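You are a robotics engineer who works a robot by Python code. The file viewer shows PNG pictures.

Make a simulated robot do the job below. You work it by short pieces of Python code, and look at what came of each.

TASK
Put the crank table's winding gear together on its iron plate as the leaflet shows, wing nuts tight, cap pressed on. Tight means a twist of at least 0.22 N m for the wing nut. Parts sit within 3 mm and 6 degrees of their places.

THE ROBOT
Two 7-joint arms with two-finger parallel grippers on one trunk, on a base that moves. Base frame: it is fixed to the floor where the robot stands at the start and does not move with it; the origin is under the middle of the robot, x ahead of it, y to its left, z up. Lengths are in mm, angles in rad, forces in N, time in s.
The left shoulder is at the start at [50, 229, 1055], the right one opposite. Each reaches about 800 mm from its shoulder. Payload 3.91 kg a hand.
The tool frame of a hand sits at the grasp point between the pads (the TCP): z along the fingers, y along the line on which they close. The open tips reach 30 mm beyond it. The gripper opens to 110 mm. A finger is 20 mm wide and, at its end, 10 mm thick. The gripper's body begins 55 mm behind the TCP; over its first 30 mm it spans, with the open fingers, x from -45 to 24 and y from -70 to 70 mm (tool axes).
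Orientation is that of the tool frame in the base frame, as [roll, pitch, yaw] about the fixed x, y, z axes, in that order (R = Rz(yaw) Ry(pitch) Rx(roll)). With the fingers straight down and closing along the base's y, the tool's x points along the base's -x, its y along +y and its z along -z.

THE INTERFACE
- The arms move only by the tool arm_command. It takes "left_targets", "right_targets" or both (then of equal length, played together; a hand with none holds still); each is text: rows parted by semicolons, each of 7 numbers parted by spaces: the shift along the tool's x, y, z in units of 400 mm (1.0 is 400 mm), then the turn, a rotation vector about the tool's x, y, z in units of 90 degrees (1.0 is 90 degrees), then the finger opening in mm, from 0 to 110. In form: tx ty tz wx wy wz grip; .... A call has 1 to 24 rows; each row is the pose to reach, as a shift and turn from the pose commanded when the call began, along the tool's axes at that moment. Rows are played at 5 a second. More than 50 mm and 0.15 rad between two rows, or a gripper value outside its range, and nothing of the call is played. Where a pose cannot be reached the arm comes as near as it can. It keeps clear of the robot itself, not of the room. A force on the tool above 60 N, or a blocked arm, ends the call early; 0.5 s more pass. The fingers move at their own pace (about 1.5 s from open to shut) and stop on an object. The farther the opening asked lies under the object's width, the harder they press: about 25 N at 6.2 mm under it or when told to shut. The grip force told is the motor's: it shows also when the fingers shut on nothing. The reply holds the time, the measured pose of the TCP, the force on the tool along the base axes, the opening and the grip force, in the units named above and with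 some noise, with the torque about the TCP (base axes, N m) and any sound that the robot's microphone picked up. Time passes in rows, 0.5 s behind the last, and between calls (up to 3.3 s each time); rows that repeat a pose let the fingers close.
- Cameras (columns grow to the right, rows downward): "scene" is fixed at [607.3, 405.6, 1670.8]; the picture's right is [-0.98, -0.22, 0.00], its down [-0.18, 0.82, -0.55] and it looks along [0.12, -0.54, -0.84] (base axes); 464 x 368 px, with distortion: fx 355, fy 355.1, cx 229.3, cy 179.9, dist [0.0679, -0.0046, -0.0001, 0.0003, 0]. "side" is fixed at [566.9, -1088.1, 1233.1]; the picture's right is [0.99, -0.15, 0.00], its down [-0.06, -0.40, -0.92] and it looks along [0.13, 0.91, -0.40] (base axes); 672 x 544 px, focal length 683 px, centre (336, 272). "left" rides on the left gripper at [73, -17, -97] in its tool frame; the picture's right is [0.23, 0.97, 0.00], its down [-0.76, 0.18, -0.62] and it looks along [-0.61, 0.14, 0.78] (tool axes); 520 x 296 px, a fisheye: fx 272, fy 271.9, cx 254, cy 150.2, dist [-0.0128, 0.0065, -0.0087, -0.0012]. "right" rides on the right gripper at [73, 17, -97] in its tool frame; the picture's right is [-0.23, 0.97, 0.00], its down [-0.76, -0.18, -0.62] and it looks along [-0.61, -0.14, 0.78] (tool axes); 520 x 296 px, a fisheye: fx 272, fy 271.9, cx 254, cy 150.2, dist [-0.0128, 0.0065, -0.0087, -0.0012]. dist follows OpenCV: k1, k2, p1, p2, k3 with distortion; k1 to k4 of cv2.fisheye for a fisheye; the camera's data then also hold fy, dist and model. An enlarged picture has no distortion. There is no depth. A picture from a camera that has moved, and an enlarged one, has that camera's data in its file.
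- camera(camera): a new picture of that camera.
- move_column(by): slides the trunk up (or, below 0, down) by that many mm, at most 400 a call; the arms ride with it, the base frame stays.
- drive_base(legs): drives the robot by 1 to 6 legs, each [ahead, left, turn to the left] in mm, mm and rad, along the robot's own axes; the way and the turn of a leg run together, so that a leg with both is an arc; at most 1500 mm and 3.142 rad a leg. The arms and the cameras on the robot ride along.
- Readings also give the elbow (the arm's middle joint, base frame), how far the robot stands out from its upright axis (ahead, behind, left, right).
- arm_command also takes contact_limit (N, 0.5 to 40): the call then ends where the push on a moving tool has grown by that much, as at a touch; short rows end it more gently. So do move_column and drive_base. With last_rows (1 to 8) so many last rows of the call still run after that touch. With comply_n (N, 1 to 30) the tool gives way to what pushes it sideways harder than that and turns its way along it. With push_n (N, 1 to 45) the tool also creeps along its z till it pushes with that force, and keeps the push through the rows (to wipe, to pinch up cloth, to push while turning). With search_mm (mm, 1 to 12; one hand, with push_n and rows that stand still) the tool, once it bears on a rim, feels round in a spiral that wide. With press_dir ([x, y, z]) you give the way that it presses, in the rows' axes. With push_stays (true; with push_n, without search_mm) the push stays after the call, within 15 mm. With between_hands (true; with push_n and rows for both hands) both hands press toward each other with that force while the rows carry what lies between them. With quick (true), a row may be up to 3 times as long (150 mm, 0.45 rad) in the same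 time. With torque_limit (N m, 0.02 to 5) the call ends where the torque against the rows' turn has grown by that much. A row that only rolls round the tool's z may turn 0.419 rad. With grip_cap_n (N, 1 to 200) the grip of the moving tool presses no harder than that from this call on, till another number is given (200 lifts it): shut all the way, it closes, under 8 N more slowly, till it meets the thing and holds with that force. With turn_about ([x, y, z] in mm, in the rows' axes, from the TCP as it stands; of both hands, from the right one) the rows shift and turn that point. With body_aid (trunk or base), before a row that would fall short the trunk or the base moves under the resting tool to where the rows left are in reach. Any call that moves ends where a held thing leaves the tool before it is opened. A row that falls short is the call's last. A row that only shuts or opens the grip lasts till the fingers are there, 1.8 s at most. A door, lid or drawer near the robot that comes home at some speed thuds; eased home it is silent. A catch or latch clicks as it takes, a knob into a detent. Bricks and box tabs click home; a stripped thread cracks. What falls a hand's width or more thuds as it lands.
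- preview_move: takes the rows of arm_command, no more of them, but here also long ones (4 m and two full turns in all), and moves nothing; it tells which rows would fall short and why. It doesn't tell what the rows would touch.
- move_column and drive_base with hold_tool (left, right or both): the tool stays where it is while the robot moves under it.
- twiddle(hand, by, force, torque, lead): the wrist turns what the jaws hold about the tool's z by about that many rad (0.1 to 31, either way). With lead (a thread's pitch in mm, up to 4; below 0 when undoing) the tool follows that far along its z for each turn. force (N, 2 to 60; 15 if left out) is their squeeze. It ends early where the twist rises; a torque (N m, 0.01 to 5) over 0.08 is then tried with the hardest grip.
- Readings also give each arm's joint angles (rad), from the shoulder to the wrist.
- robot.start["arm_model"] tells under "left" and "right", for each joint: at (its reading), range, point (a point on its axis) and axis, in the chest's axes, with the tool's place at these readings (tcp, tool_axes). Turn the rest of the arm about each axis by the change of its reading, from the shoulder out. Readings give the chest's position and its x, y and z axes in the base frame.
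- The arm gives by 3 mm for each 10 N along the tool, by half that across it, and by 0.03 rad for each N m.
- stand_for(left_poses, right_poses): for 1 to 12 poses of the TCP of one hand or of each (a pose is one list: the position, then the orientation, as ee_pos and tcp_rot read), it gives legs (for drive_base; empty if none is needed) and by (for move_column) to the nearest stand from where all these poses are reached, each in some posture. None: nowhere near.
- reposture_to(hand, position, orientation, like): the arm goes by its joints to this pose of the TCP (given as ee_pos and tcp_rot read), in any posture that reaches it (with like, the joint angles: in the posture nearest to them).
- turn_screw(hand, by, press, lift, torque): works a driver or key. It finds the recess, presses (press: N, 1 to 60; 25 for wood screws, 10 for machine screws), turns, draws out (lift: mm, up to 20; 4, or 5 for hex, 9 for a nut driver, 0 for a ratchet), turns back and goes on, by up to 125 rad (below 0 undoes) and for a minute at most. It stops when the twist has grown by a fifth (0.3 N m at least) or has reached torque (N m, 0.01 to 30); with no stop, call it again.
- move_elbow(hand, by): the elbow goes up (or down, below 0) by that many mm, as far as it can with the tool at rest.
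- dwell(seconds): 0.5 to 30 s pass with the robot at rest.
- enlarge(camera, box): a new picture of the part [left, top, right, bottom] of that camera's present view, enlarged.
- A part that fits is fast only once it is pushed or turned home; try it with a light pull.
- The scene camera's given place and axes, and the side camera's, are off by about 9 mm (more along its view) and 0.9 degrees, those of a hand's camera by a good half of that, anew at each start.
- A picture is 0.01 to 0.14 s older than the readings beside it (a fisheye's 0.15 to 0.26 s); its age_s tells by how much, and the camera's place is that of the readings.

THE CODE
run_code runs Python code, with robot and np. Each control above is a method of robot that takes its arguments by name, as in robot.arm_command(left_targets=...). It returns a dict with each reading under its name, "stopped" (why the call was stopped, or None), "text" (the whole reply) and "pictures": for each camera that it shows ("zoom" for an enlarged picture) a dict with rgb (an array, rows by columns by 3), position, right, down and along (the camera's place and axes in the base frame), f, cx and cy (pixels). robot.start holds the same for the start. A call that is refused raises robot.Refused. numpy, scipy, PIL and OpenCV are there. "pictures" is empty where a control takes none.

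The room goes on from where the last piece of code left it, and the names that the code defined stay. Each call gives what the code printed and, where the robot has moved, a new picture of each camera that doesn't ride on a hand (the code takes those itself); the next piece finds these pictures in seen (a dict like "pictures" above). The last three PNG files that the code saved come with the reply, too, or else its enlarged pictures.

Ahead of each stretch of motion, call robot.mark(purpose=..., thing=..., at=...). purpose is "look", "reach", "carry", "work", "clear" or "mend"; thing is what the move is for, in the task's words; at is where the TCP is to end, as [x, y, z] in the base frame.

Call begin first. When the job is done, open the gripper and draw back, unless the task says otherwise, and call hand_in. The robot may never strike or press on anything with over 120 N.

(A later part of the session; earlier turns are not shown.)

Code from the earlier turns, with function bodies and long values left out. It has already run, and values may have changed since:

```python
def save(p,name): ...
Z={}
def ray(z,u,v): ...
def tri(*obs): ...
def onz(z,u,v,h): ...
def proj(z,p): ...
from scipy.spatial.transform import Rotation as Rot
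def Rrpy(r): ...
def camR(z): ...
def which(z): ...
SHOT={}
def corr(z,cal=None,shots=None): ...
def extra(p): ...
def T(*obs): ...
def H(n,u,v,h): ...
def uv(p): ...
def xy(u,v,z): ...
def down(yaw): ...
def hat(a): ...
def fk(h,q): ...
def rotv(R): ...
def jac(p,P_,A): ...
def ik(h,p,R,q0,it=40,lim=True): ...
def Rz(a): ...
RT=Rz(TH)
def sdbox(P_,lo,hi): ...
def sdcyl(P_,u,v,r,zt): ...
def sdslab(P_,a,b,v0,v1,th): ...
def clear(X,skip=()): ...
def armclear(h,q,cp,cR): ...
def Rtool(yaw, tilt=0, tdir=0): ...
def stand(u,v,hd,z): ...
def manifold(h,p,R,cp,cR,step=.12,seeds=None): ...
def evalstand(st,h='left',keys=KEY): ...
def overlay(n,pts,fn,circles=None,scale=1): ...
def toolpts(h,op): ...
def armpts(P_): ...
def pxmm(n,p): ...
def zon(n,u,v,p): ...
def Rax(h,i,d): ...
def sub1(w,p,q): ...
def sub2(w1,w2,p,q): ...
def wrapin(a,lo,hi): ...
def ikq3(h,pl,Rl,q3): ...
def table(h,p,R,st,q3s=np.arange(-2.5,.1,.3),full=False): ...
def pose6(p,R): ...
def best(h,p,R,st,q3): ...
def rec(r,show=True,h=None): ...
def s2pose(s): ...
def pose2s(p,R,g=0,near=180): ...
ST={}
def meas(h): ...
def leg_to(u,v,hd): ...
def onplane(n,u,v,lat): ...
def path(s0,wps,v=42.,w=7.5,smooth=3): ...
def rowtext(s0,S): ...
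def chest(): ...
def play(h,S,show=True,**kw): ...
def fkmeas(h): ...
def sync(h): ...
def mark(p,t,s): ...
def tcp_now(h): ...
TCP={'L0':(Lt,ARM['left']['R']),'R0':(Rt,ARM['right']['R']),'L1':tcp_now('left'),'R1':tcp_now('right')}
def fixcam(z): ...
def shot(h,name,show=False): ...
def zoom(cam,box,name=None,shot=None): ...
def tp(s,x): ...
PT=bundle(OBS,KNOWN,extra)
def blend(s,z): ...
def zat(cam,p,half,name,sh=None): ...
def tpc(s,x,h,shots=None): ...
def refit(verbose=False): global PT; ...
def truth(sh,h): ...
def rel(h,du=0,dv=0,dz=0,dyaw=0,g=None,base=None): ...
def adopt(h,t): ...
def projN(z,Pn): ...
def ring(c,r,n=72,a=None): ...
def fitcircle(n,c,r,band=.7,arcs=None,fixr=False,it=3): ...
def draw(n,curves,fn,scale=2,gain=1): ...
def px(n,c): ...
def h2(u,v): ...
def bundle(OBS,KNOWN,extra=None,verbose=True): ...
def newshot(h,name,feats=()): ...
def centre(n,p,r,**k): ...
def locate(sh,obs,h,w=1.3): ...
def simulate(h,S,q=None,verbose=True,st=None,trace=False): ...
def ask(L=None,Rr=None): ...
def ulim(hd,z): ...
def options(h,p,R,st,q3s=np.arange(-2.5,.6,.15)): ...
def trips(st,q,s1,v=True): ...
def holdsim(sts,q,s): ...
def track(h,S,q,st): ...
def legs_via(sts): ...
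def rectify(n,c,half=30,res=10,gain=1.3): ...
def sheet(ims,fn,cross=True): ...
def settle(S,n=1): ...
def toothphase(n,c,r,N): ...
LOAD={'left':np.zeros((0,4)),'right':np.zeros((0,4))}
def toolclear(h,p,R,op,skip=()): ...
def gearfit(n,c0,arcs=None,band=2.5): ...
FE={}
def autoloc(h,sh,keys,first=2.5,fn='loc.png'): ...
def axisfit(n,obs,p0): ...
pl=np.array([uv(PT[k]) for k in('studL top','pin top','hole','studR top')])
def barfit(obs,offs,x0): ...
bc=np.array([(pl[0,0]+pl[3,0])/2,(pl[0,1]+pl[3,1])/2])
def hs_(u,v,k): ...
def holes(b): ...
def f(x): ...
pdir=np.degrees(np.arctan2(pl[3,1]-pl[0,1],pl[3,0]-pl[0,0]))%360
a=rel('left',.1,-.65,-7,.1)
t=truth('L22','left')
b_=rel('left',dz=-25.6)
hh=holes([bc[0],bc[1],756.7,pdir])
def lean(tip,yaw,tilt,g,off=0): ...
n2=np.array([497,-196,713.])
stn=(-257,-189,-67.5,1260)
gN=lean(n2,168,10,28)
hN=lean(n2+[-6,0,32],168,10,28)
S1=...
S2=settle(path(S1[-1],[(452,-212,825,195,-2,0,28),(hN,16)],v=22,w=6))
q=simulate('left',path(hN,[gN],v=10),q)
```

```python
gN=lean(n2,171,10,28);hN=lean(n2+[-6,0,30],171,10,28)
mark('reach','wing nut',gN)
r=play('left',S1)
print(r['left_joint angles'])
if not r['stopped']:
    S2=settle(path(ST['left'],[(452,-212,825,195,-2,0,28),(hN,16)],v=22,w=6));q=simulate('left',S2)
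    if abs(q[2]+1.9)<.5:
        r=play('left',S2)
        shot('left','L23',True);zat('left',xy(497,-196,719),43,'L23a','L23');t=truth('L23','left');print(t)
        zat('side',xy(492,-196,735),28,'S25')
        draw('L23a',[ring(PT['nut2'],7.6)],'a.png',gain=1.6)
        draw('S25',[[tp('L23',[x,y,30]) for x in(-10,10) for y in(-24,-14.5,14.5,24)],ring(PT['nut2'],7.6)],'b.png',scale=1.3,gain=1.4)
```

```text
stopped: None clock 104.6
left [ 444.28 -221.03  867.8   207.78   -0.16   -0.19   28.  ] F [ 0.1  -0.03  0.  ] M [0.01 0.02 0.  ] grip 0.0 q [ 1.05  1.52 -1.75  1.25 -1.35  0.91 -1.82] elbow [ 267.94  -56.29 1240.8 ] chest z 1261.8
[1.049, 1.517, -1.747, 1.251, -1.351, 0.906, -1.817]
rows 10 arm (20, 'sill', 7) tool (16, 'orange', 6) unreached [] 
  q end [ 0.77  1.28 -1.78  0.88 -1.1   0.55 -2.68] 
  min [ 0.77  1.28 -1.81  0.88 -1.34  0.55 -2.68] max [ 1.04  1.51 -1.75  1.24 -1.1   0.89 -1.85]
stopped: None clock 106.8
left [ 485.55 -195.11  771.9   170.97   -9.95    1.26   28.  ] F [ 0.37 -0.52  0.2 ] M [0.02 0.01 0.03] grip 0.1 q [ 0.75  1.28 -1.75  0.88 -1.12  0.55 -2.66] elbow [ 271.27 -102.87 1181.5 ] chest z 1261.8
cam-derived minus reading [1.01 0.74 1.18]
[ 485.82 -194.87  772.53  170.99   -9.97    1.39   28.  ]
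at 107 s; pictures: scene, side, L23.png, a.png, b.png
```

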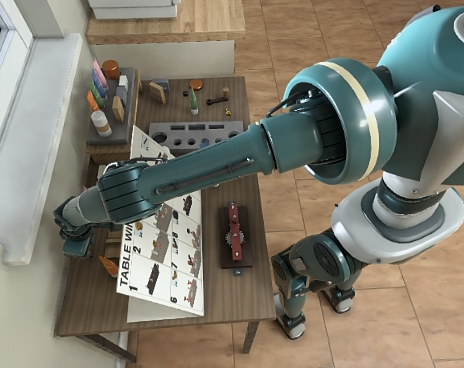

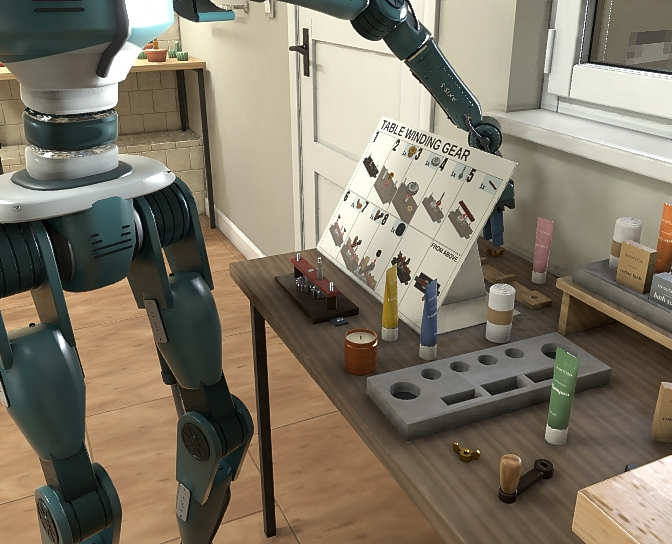

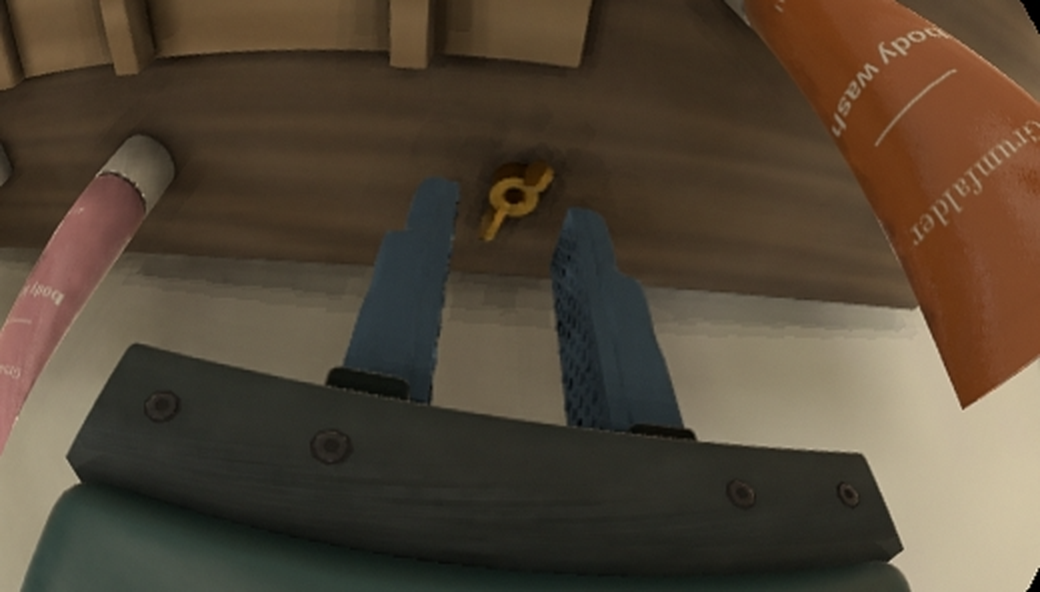

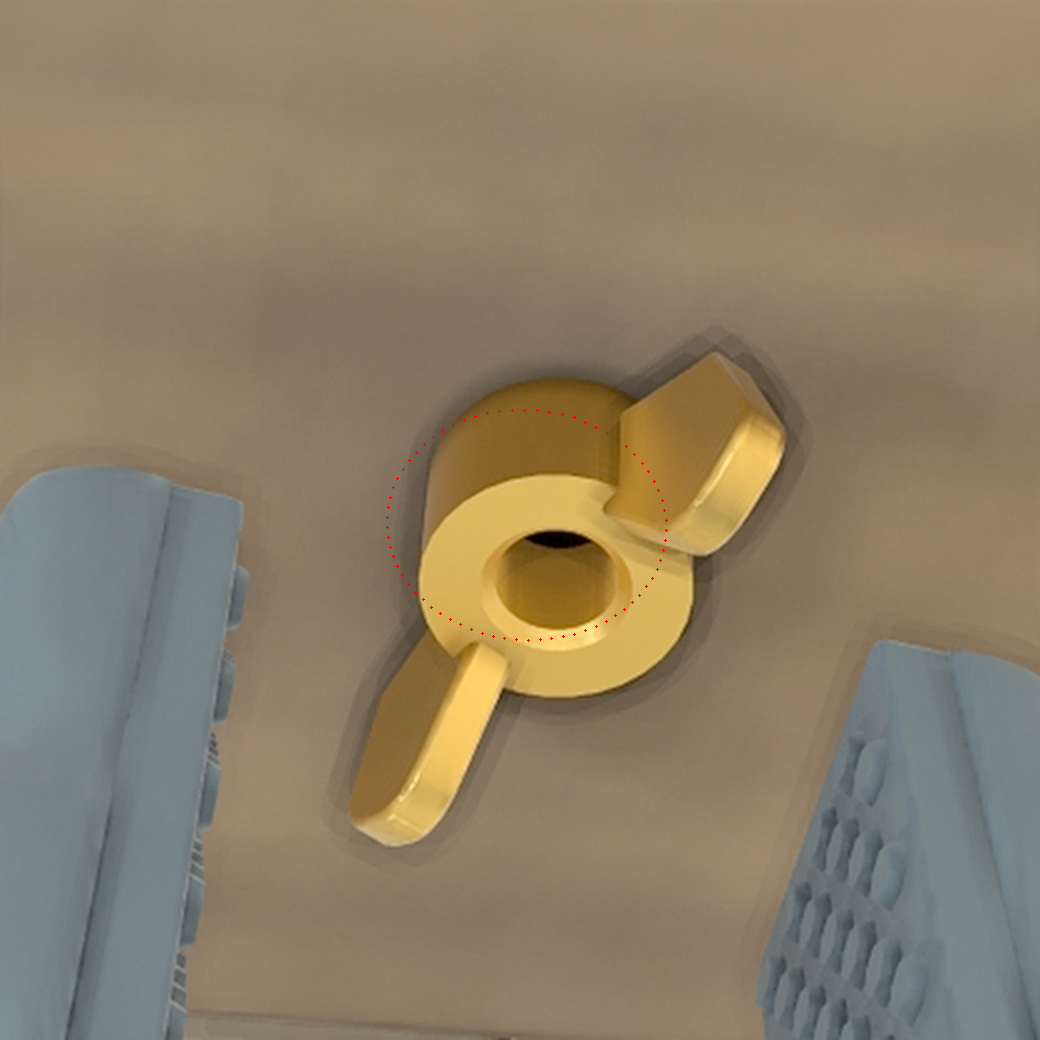

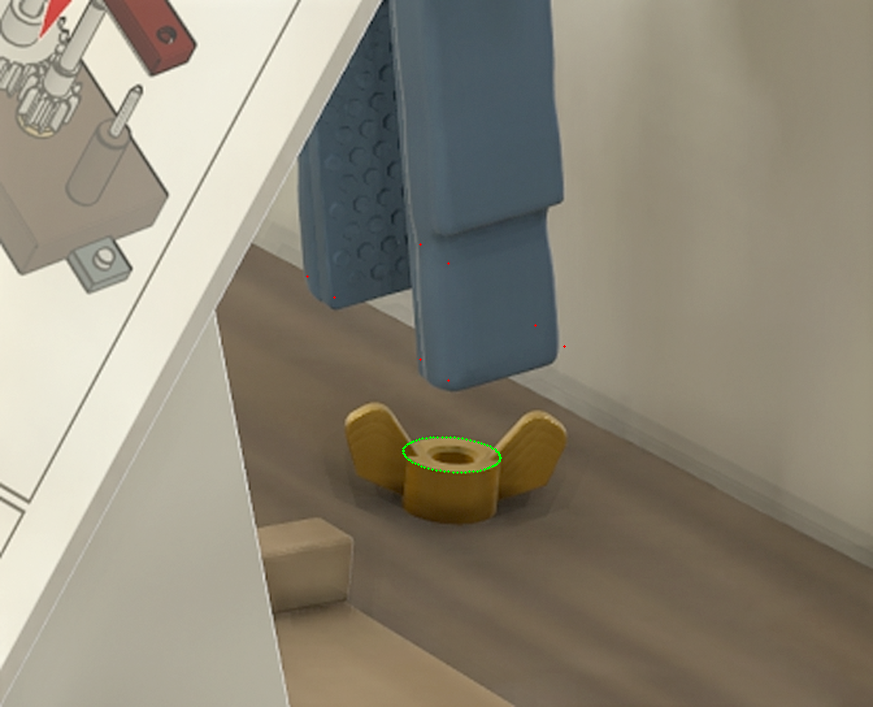

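```python
cn,rn,e=fitcircle('L23a',H('L23a',*h2(556,586),720),7.5,band=.6,arcs=[(170,300),(-10,120)]);print(uv(cn),rn,e)
pn,e=T(('L23a',)+px('L23a',cn),('S25',)+hs_(452+1,455-12,1.3));print(uv(pn),e)
cn,rn,e=fitcircle('L23a',pn,7.5,band=.3,arcs=[(170,300),(-10,120)]);print(uv(cn),rn,e)
print('orange corner',uv(onz(corr('L23'),963/2,408/2,835)))
tipnow=uv(tp('L23',[0,0,30]));d=uv(pn)+[0,0,-9.5+3.4]-tipnow;print(d)
g=rel('left',d[0]+.5,d[1],d[2],g=26)
S=settle(path(ST['left'],[(rel('left',d[0],d[1],d[2]+16,g=27),9),(g,6)],smooth=2));simulate('left',S)
r=play('left',S,contact_limit=5)
shot('left','L24');t=truth('L24','left');zat('left',tp('L24',[0,0,26]),43,'L24a','L24');zat('side',xy(495,-196,725),20,'S26')
draw('L24a',[],'a.png',gain=1.6,scale=1.5);draw('S26',[],'b.png',scale=1.2,gain=1.4)
```

```text
[ 498.87 -193.79  720.  ] 7.440107090333888 0.012845443093227184
[ 499.16 -193.58  718.72] [0.6, 0.6]
[ 499.85 -193.76  718.72] 7.512208490730278 0.01909279603839821
orange corner [ 429.23 -149.56  835.  ]
[  8.15   2.01 -30.37]
rows 7 arm (12, 'sill', 2) tool (23, 'orange', 0) unreached [] 
  q end [ 0.64  1.13 -1.66  0.62 -0.95  0.58 -2.87] 
  min [ 0.64  1.13 -1.74  0.62 -1.09  0.55 -2.87] max [ 0.73  1.26 -1.66  0.84 -0.95  0.58 -2.7 ]
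stopped: None clock 108.7
left [ 493.22 -193.07  741.5   171.     -9.8     1.52   26.5 ] F [-0.28 -0.23  0.1 ] M [-0.02 -0.02  0.03] grip 0.0 q [ 0.64  1.14 -1.66  0.64 -0.96  0.58 -2.85] elbow [ 256.89 -121.91 1141.9 ] chest z 1261.8
cam-derived minus reading [ 1.55 -0.25  1.34]
at 109 s; pictures: scene, side, a.png, b.png
```

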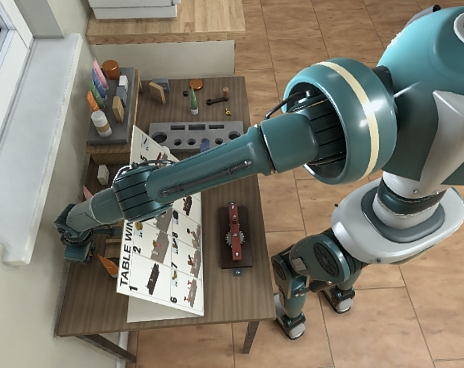

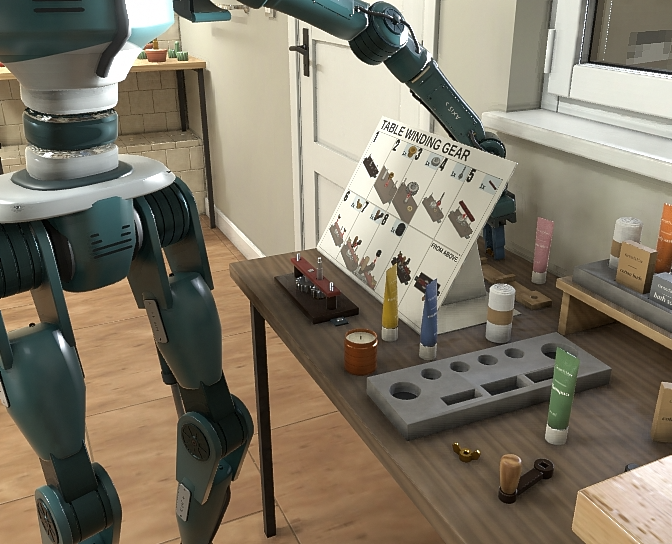

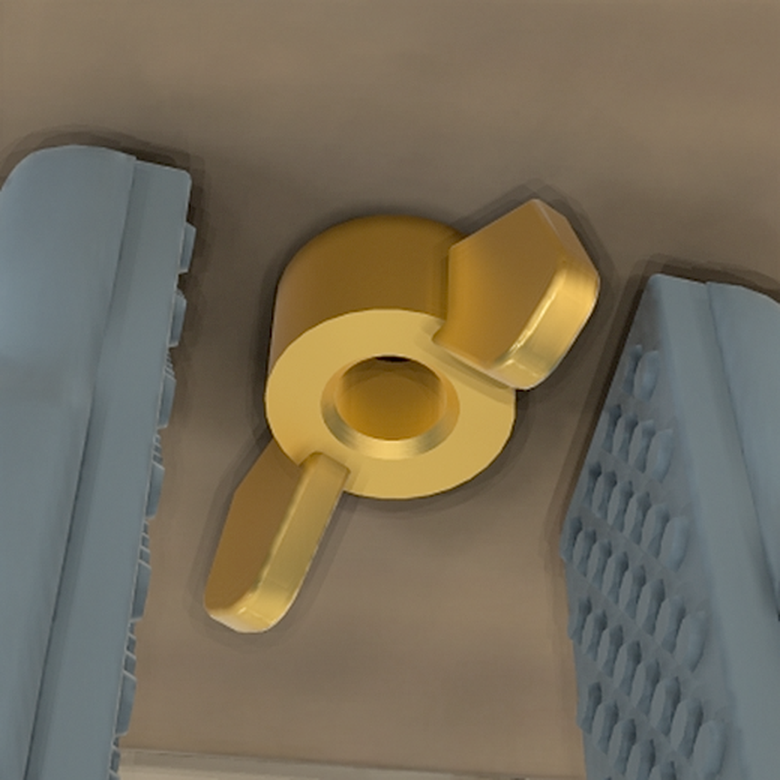

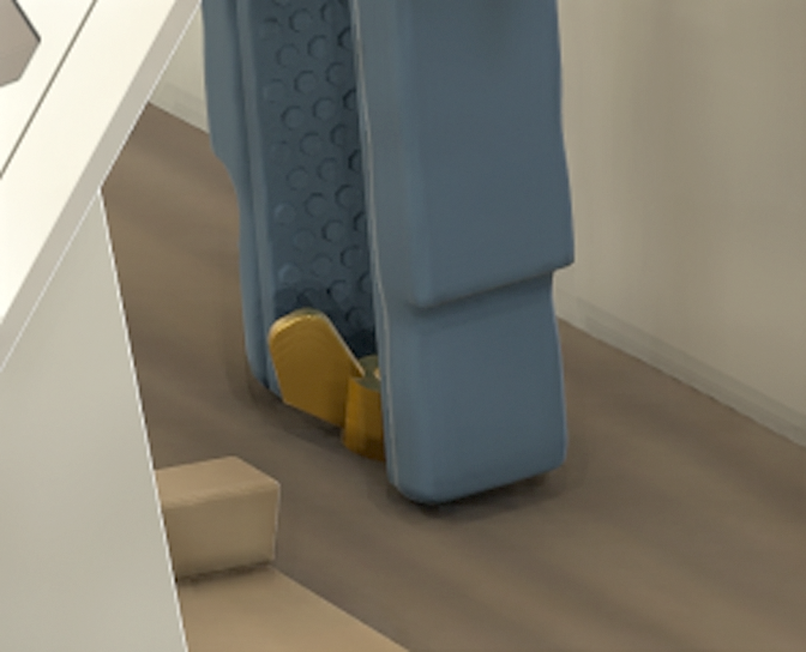

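```python
def nutfit(n,c0,band=1.5,wing=145):
    arcs=[(wing+25,wing+155),(wing+205,wing+335)]
    c,rr,e=fitcircle(n,c0,4.15,band=band*.5,it=5,arcs=arcs);return c,rr,e
c0=H('L24a',*hs_(391,404,1.5),718.7);c,rr,e=fitcircle('L24a',c0,7.5,band=.6,arcs=[(170,300),(-10,120)]);o=corr('L24a')['position'];cT=o+(c-o)*7.5/rr
cb,rb,e=fitcircle('L24a',cT,4.15,band=.3,arcs=[(0,360)]);print('before',TCP['L24'][1].T@(cT-TCP['L24'][0]),rr,'bore',rb,uv(cb)-uv(cT))
r=play('left',np.vstack([rel('left',g=6),rel('left',g=6)]));print(r['left_opening'])
sr=pl[3];mark('carry','wing nut',(sr[0],sr[1],800))
r=play('left',path(ST['left'],[(rel('left',-2,0,14),6)],smooth=2));print(r['left_opening'])
shot('left','L25');t=truth('L25','left');zat('left',tp('L25',[0,0,26]),43,'L25a','L25');zat('side',xy(493,-196,738),20,'S27')
draw('L25a',[],'a.png',gain=1.6,scale=1.5);draw('S27',[],'b.png',scale=1.2,gain=1.4)
```

```text
before [-0.38  0.27 25.68] 7.363333216828863 bore 4.13746413346611 [0.08 0.02 0.  ]
stopped: None clock 109.7
left [ 493.12 -193.04  741.4   171.     -9.8     1.52   14.1 ] F [ 0.89 -0.16 -0.1 ] M [ 0.   -0.02  0.01] grip 18.0 q [ 0.64  1.14 -1.66  0.64 -0.96  0.57 -2.85] elbow [ 256.89 -121.91 1141.9 ] chest z 1261.8
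14.1
stopped: None clock 110.7
left [ 491.62 -193.54  754.6   171.     -9.8     1.52   14.1 ] F [-0.15 -0.16  0.1 ] M [-0.01  0.04  0.01] grip 18.2 q [ 0.68  1.2  -1.69  0.74 -1.02  0.56 -2.78] elbow [ 262.76 -111.74 1155.8 ] chest z 1261.8
14.1
cam-derived minus reading [ 1.89 -0.39  2.26]
at 111 s; pictures: scene, side, a.png, b.png
```

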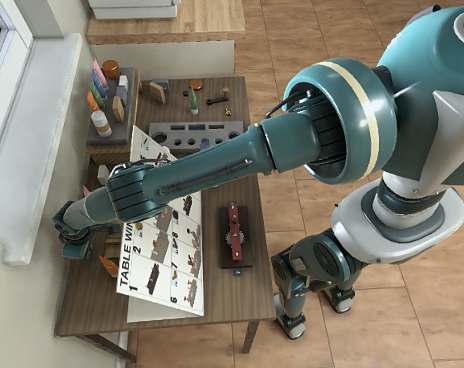

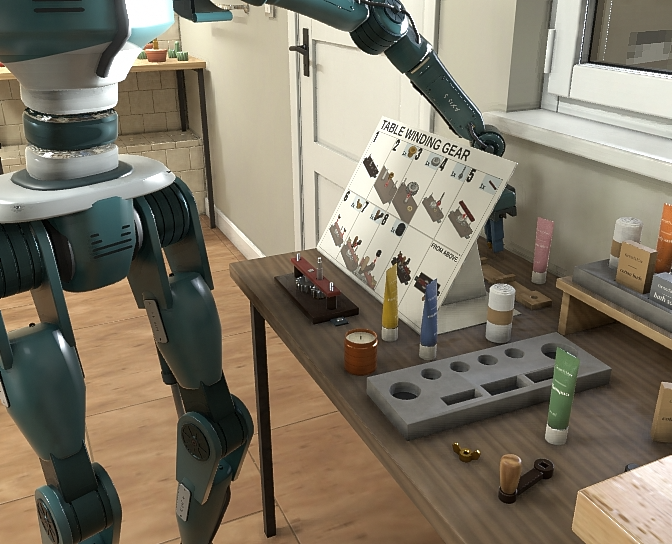

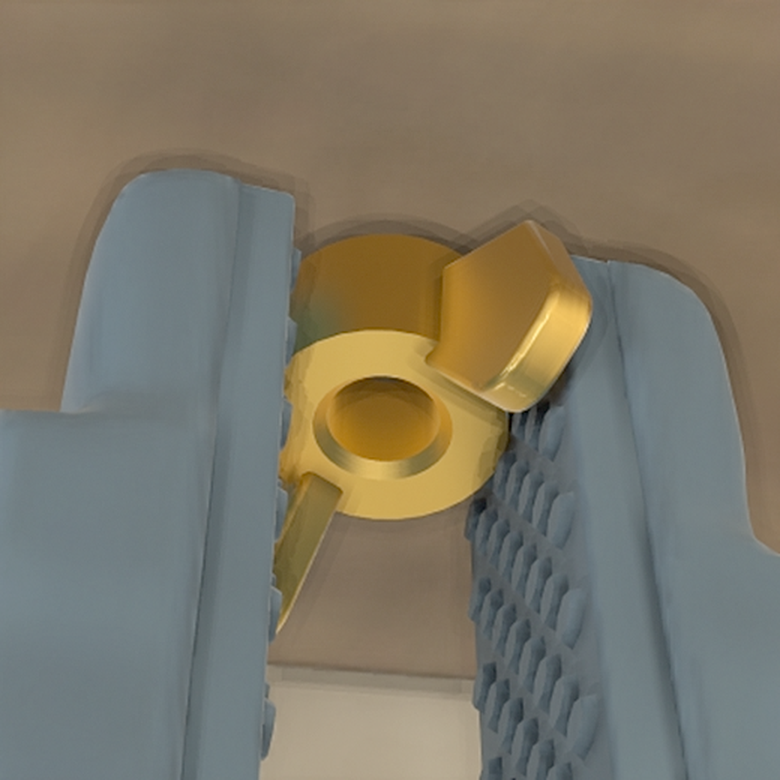

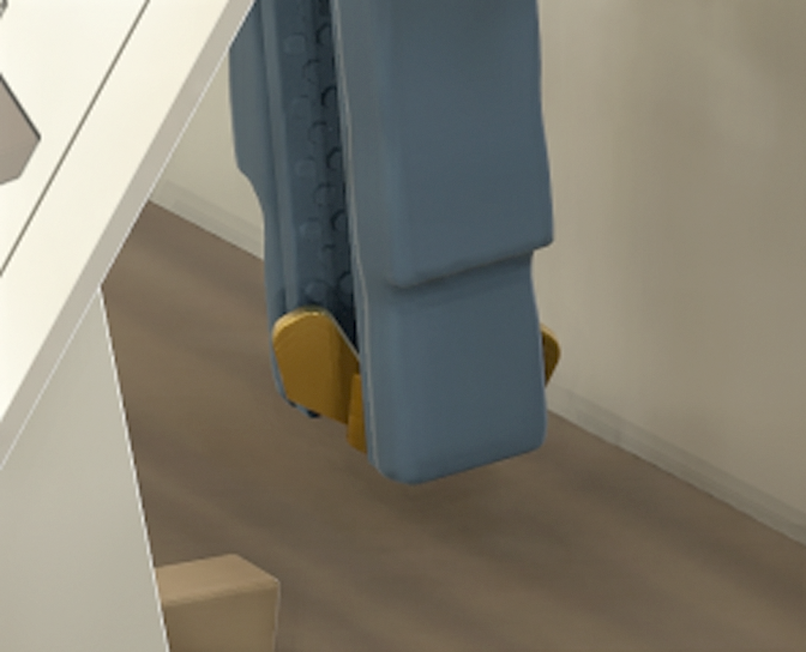

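```python
TL=np.hypot(*t[4:6]);Rg=RT.T@TCP['L24'][1];AX=Rg.T@np.array([0,0,1.]);print('nut axis in tool',AX,TL)
c,rr,e=fitcircle('L25a',H('L25a',*hs_(384,426,1.5),t[2]-24),4.15,band=.3);o=corr('L25a')['position'];print(rr,TCP['L25'][1].T@(o+(c-o)*4.15/rr-TCP['L25'][0]))
c23,r23,e=fitcircle('L23a',cn,4.15,band=.3);print('bore L23',r23)
NH=np.array([0.2,0,24.5])   # top of the nut's body in the tool frame, first estimate
def cone(p,yaw,g,ax=None,nh=None):
    """state that puts the held nut's top at p (table frame) with its axis upright"""
    ax=AX if ax is None else ax;nh=NH if nh is None else nh
    R0=Rz(np.radians(yaw))@np.diag([1.,-1,-1]);a=R0@ax;k=np.cross(a,[0,0,1]);n=np.linalg.norm(k);R=Rot.from_rotvec(k/n*np.arctan2(n,a[2])).as_matrix()@R0 if n>1e-9 else R0
    return pose2s(xy(*(np.array(p)-R@nh)),RT@R,g,yaw)
srt=np.array([90.2,-292.9,768.8])
hv=cone(srt+[0,0,9.5+12],335,0);print(hv)
S1=path(ST['left'],[(np.r_[hN[:6],0],14),((452,-212,825,195,-2,0,0),22),((444,-220,870,208,0,0,0),30),(442,-225,1030,208,0,0,0)],v=42,w=6);q=simulate('left',S1)
S2=settle(path(S1[-1],[(270,-295,1040,250,0,0,0),(125,-300,890,305,4,-4,0),(rel('left',dz=28,base=hv),30),(hv,14)],v=42,w=8.2));q=simulate('left',S2,q)
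q=simulate('left',[cone(srt+[0,0,8],y,0) for y in np.arange(335,54,-8)],q,trace=False)
```

```text
nut axis in tool [-0.17  0.   -0.98] 10.026082305208194
4.166889786944111 [-1.04 -0.02 24.11]
bore L23 4.118679634189653
[  93.88 -294.58  814.46  335.      9.07   -4.15    0.  ]
rows 14 arm (15, 'sill', 0) tool (16, 'orange', 2) unreached [] 
  q end [ 1.26  1.73 -1.45  1.48 -1.5   1.39 -1.73] 
  min [ 0.69  1.22 -1.77  0.76 -1.5   0.56 -2.76] max [ 1.26  1.73 -1.45  1.48 -1.04  1.39 -1.73]
rows 21 arm (124, 'wall', 0) tool (28, 'leaf', 3) unreached [] 
  q end [ 0.83  1.24 -1.76  2.09 -2.11  0.94  1.73] 
  min [ 0.83  1.24 -1.76  1.52 -2.11  0.94 -1.67] max [ 1.26  1.79 -1.42  2.27 -1.51  1.4   1.73]
rows 36 arm (122, 'yellow', 4) tool (36, 'yellow', 6) unreached [27, 28, 29, 30, 31] 
  q end [ 1.36  1.14 -2.55  2.14 -2.68  0.61 -2.54] 
  min [ 0.81  1.01 -2.55  2.04 -2.84  0.61 -2.54] max [ 1.36  1.22 -1.77  2.2  -2.12  1.16  1.73]
at 111 s; pictures: none, as the robot has not moved
```

```python
NH=np.array([-.6,0,24.6]);hv=cone(srt+[0,0,9.5+10],380,0)
S2=settle(path(S1[-1],[(270,-295,1040,262,0,0,0),(125,-300,890,335,4,0,0),(rel('left',dz=28,dyaw=-8,base=hv),30),(hv,14)],v=42,w=8.45));q=simulate('left',S1,verbose=False);q=simulate('left',S2,q)
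simulate('left',[cone(srt+[0,0,8],y,0) for y in np.arange(380,139,-8)],q)
r=play('left',S1);print(r['left_opening'])
if not r['stopped'] and r['left_opening']>12:
    r=play('left',S2);print(r['left_opening'])
    shot('left','L26',True);zat('side',xy(90,-293,778),20,'S28');save(Z['S28'],'b.png')
```

```text
rows 25 arm (122, 'wall', 0) tool (28, 'leaf', 4) unreached [] 
  q end [ 0.79  1.31 -1.78  2.13 -2.27  0.78  2.57] 
  min [ 0.79  1.31 -1.78  1.51 -2.27  0.78 -1.67] max [ 1.26  1.79 -1.42  2.29 -1.51  1.41  2.57]
rows 31 arm (122, 'yellow', 9) tool (35, 'yellow', 12) unreached [] 
  q end [ 1.31  0.96 -2.55  2.2  -2.8   0.97 -0.81] 
  min [ 0.77  0.94 -2.55  2.04 -2.8   0.76 -0.81] max [ 1.32  1.28 -1.78  2.2  -2.11  1.12  2.58]
stopped: None clock 113.9
left [ 441.09 -226.97 1029.    207.84    0.17   -0.21   14.1 ] F [-0.5  -0.27 -0.8 ] M [-0.02 -0.01  0.02] grip 18.0 q [ 1.19  1.74 -1.38  1.49 -1.49  1.39 -1.73] elbow [ 248.69   -4.98 1276.7 ] chest z 1257.4
14.1
stopped: None clock 119.3
left [  95.22 -290.92  809.9   379.79    9.28    3.5    14.1 ] F [-0.09  0.76 -1.2 ] M [-0.01 -0.02  0.02] grip 18.5 q [ 0.81  1.3  -1.81  2.12 -2.28  0.78  2.58] elbow [ 270.89  -97.03 1188.  ] chest z 1263.1
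14.1
cam-derived minus reading [-1.4   0.36  1.73]
at 119 s; pictures: scene, side, L26.png, b.png
```

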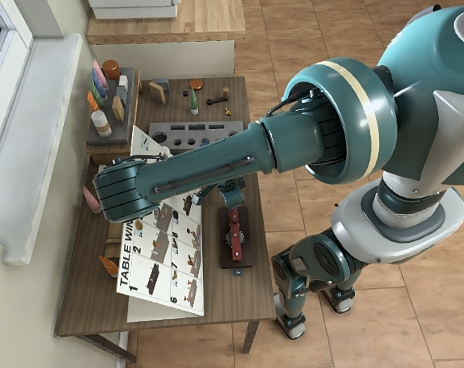

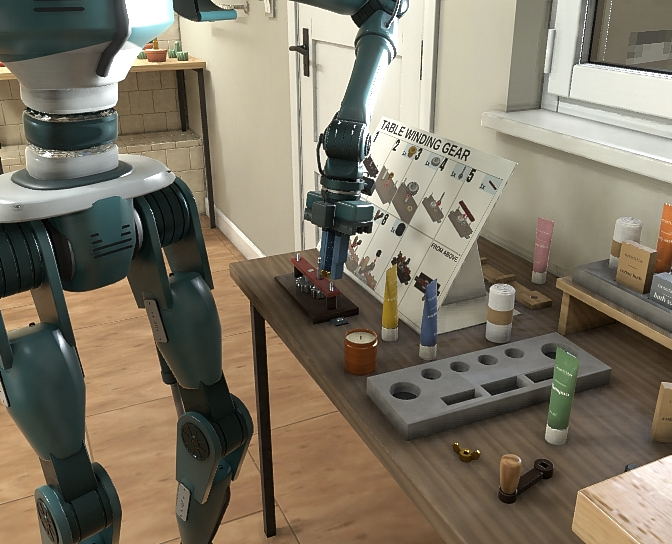

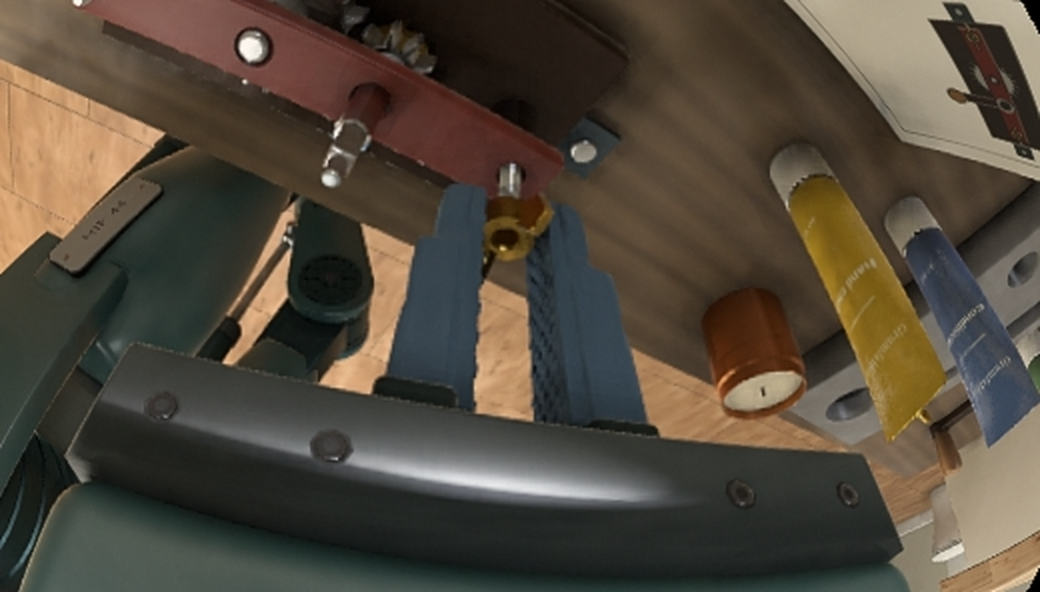

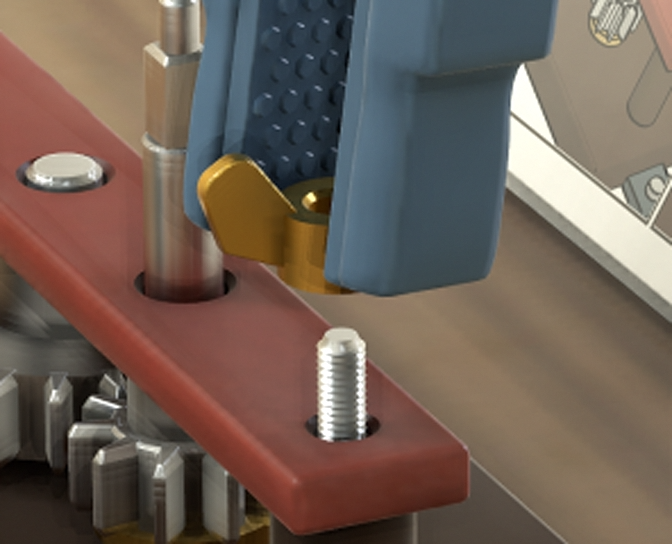

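```python
zat('left',xy(90,-300,770),43,'L26a','L26');zat('left',xy(90,-228,770),55,'L26b','L26')
t=truth('L26','left');pn=tp('L26',NH)
bh=holes([bc[0],bc[1],756.7,pdir])
draw('L26a',[ring(pn,4.15),ring(*FE['lugR']),ring(bh[3],4.4),ring(PT['studR top'],2)],'a.png',gain=1.6)
draw('L26b',[ring(PT['pin top'],4),ring(bh[2],6.4),ring(PT['hole']+[0,0,72],2)],'c.png',gain=1.6,scale=1.5)
draw('S28',[ring(pn,4.15),ring(pn,7.5),ring(pn-[0,0,9.5],8),ring(PT['studR top'],2)],'b.png',gain=1.4,scale=1.8)
```

```text
at 119 s; pictures: a.png, c.png, b.png
```

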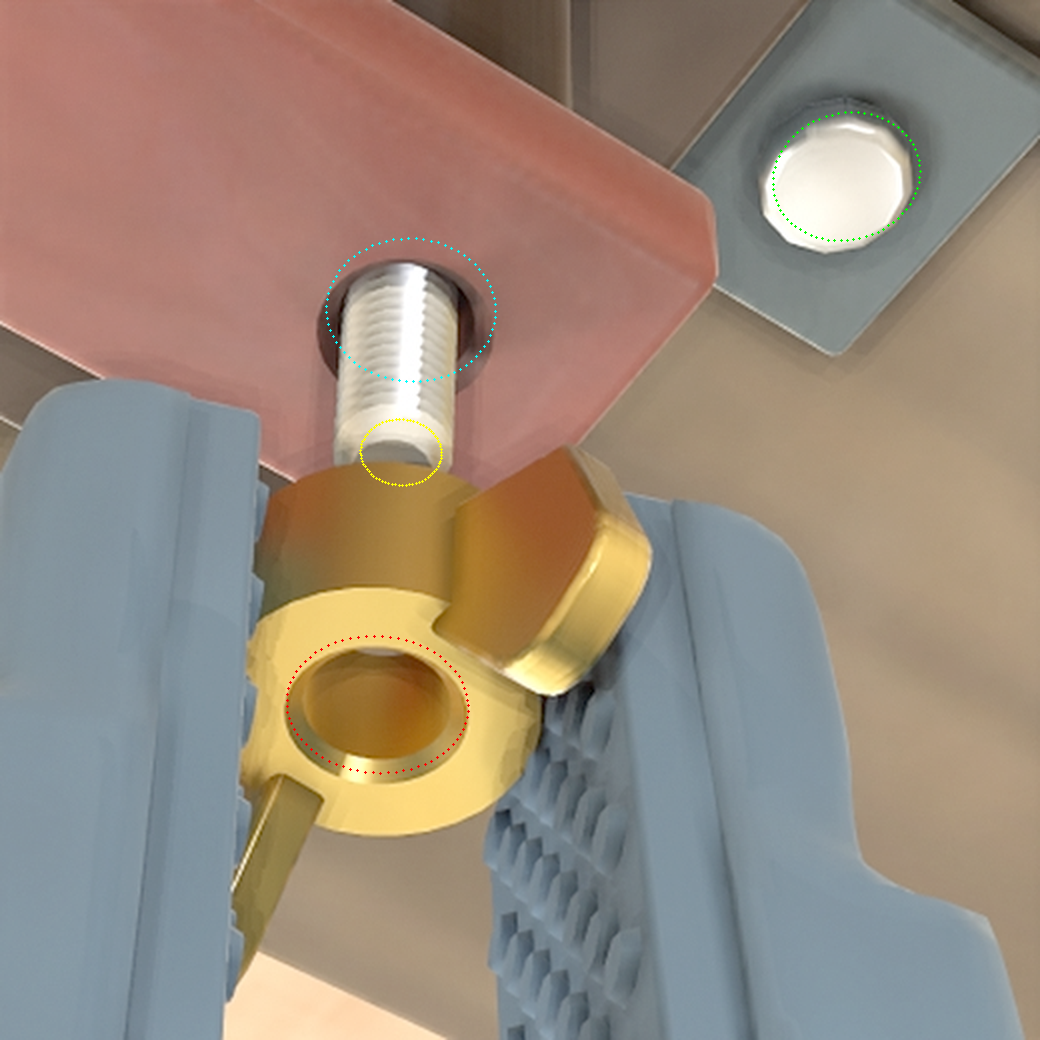

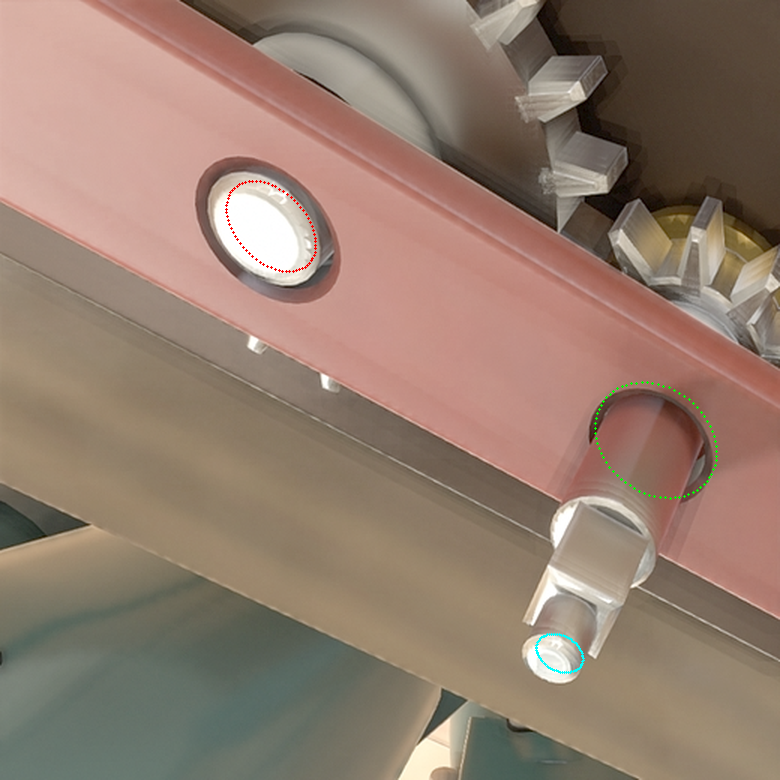

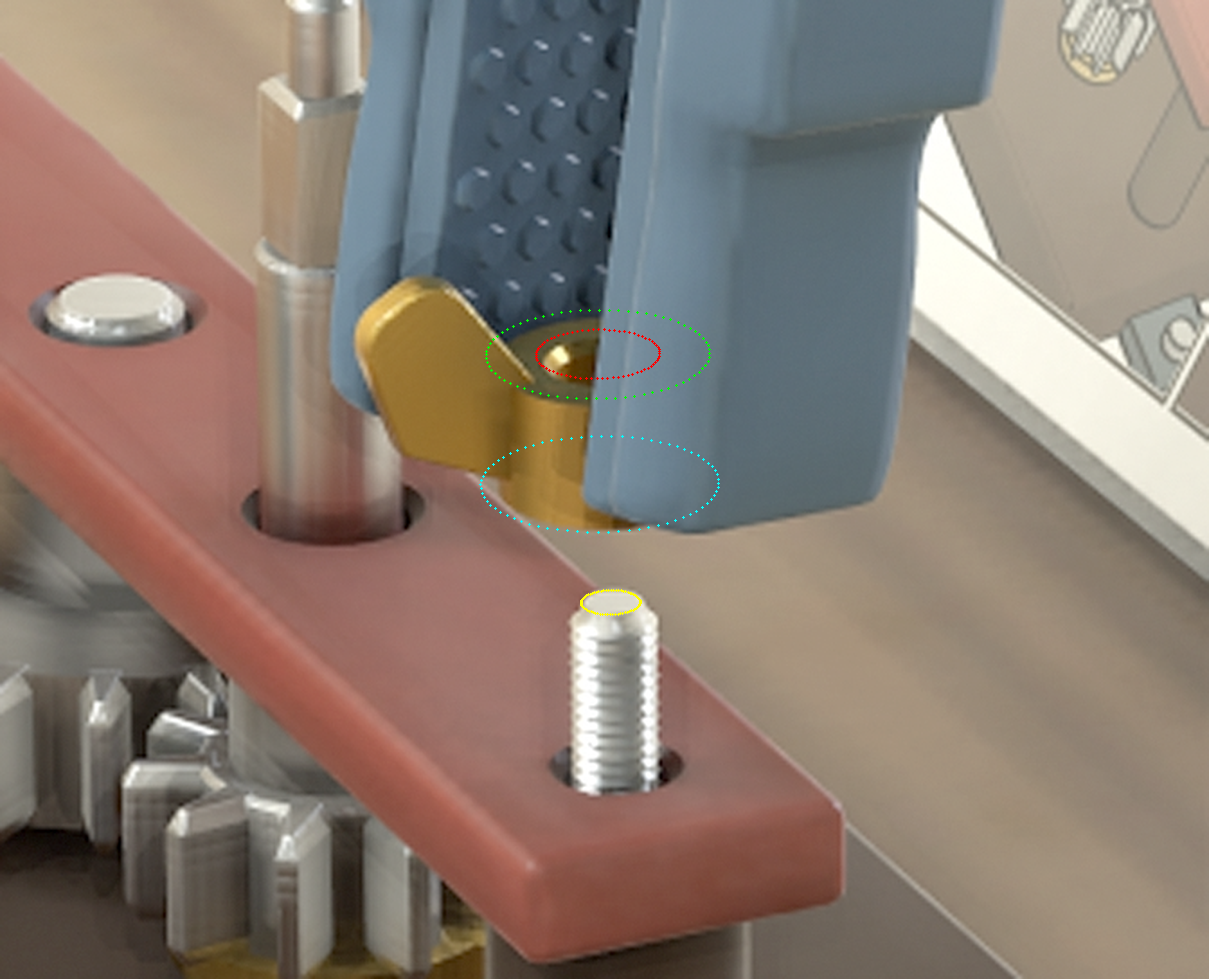

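```python
t=locate('L26',[('L26a',)+h2(837,186)+(FE['lugR'][0],),('L26a',)+h2(394,473)+(PT['studR top'],),('L26b',)+hs_(266,229,1.5)+(PT['pin top'],)],'left',w=.8);print(t)
pn,e=T(('L26a',)+h2(376,714),('S28',)+hs_(604,360,1.8));print(uv(pn),e)
R26=Rot.from_rotvec(SHOT['L26'][3:]).as_matrix()@TCP['L26'][1];NH=R26.T@(pn-tpc('L26',[0,0,0],'left'));print('in hand',NH,'axis',RT.T@R26@AX)
srt=uv(PT['studR top']);d=srt-uv(pn);print(d)
adopt('left',t)
a=cone(srt+[0,0,9.2+4],380,0);b_=cone(srt+[0,0,9.2-5],380,0)
S=np.vstack([a,a,path(a,[(b_,1.5)],smooth=1)]);print(S[0],S[-1])
r=play('left',S,contact_limit=4);print(r['left_opening'])
zat('side',xy(90,-293,774),20,'S29');draw('S29',[ring(PT['studR top']+[0,0,k],4.15) for k in(5,)],'b.png',gain=1.4,scale=1.8)
shot('left','L27');zat('left',xy(90,-300,770),43,'L27a','L27');zat('left',xy(90,-228,770),55,'L27b','L27');draw('L27a',[],'a.png',gain=1.6)
```

```text
locate [ 0.16  0.51 -1.01] [-2.05  0.18  4.39] res px [ 1.   1.2 -0.3 -2.7 -0.5  1. ]
[  94.66 -291.11  810.35  380.02    9.3     3.65    0.  ]
[  90.05 -292.88  786.66] [0.0, 0.0]
in hand [-0.76 -0.01 24.18] axis [-0.  0.  1.]
[  0.27   0.02 -17.88]
true minus tracked [-0.09  0.11 -2.08  0.02 -0.05  0.18]
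[  94.95 -291.16  805.67  380.      9.35    3.48    0.  ] [  94.95 -291.16  796.67  380.      9.35    3.48    0.  ]
stopped: None clock 121.3
left [  94.28 -292.    796.7   379.93    9.21    3.     14.1 ] F [ 0.16 -0.15 -0.9 ] M [ 0.   -0.02 -0.02] grip 17.9 q [ 0.79  1.27 -1.81  2.08 -2.28  0.76  2.58] elbow [ 270.11 -105.44 1182.9 ] chest z 1263.1
14.1
cam-derived minus reading [-1.44 -0.08  2.06]
at 121 s; pictures: scene, side, b.png, a.png
```

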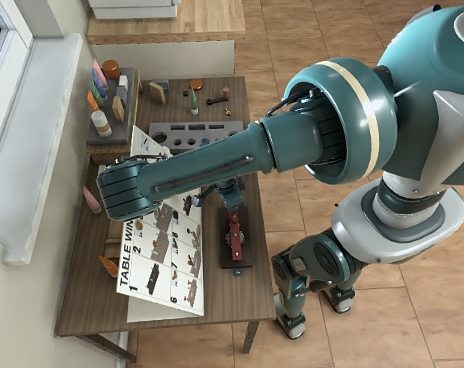

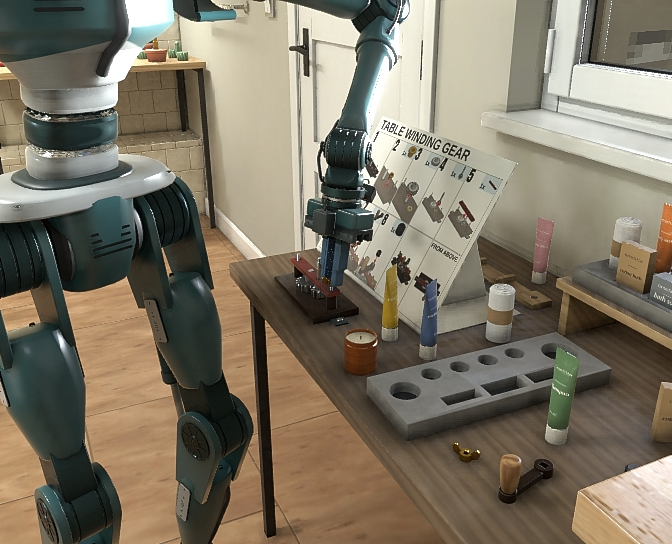

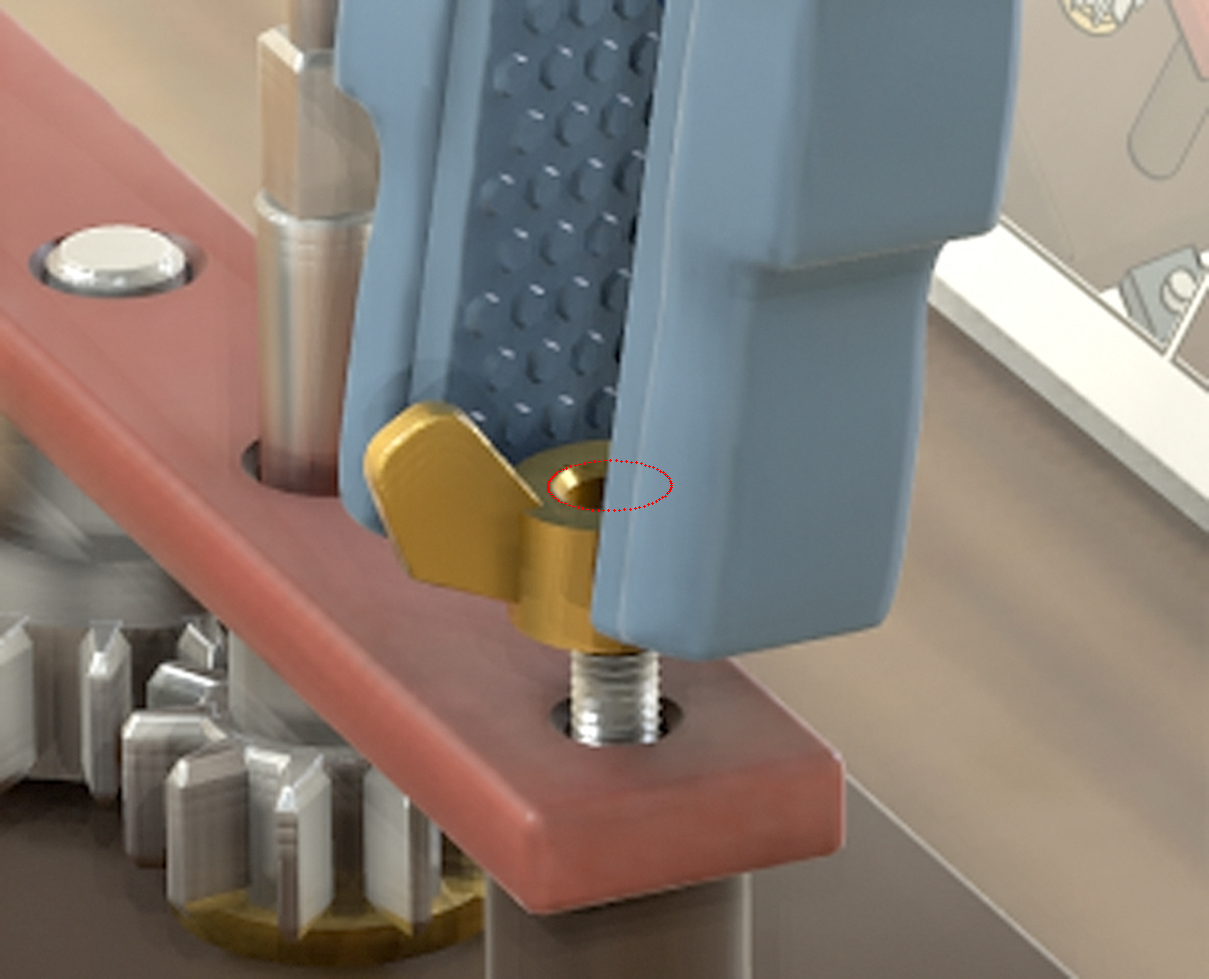

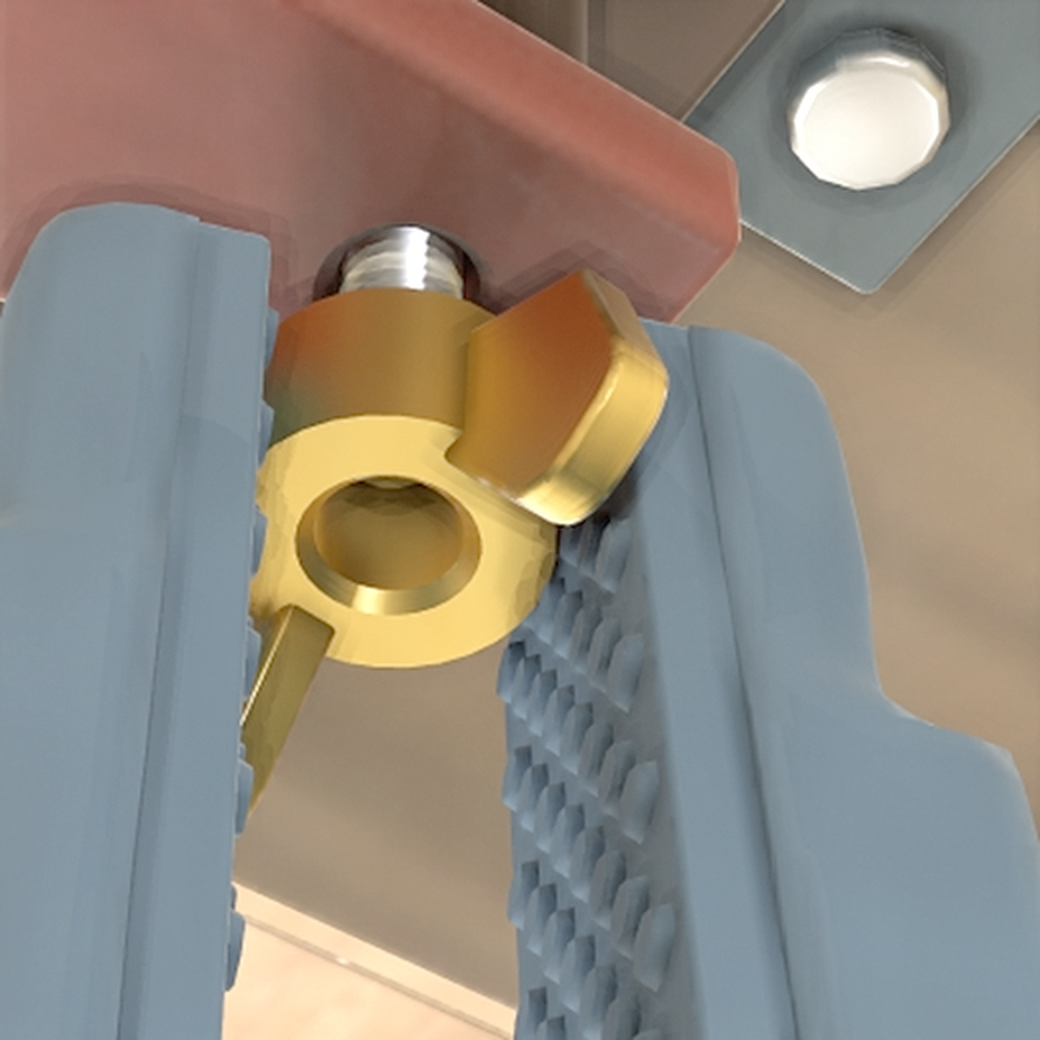

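```python
b_=rel('left',dz=-6)
r=play('left',settle(path(ST['left'],[(b_,1.0)],smooth=1)),contact_limit=3);print(r['text'][-300:])
def nutz(name,stud,wing=None,guess=4):
    zat('side',PT[stud]+[0,0,3],18,name)
zat('side',xy(90,-293,774),20,'S30');draw('S30',[ring(PT['studR top']+[0,0,k],4.15) for k in(4,2,0)],'b.png',gain=1.4,scale=1.8)
```

```text
stopped: stopped in row 6 (left hand): the force on the tool changed by as much as was asked; the commanded pose now lies on the row's line, as far along as the tool got clock 122.9
left [  94.02 -291.82  793.8   379.93    9.1     2.96   14.1 ] F [ 0.07 -0.12 -1.  ] M [ 0.01 -0.01  0.02] grip 18.6 q [ 0.78  1.26 -1.81  2.07 -2.29  0.76  2.59] elbow [ 269.26 -109.78 1177.1 ] chest z 1263.1
STOP: stopped in row 6 (left hand): the force on the tool changed by as much as was asked; the commanded pose now lies on the row's line, as far along as the tool got
 579.0]
chest position: [339.5, -65.2, 1263.1]
chest axes: [[0.6252, -0.7804, 0.0], [0.7804, 0.6252, 0.0], [0.0, 0.0, 1.0]]
stops so far: 2
stopped in row 6 (left hand): the force on the tool changed by as much as was asked; the commanded pose now lies on the row's line, as far along as the tool got
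at 123 s; pictures: scene, side, b.png
```

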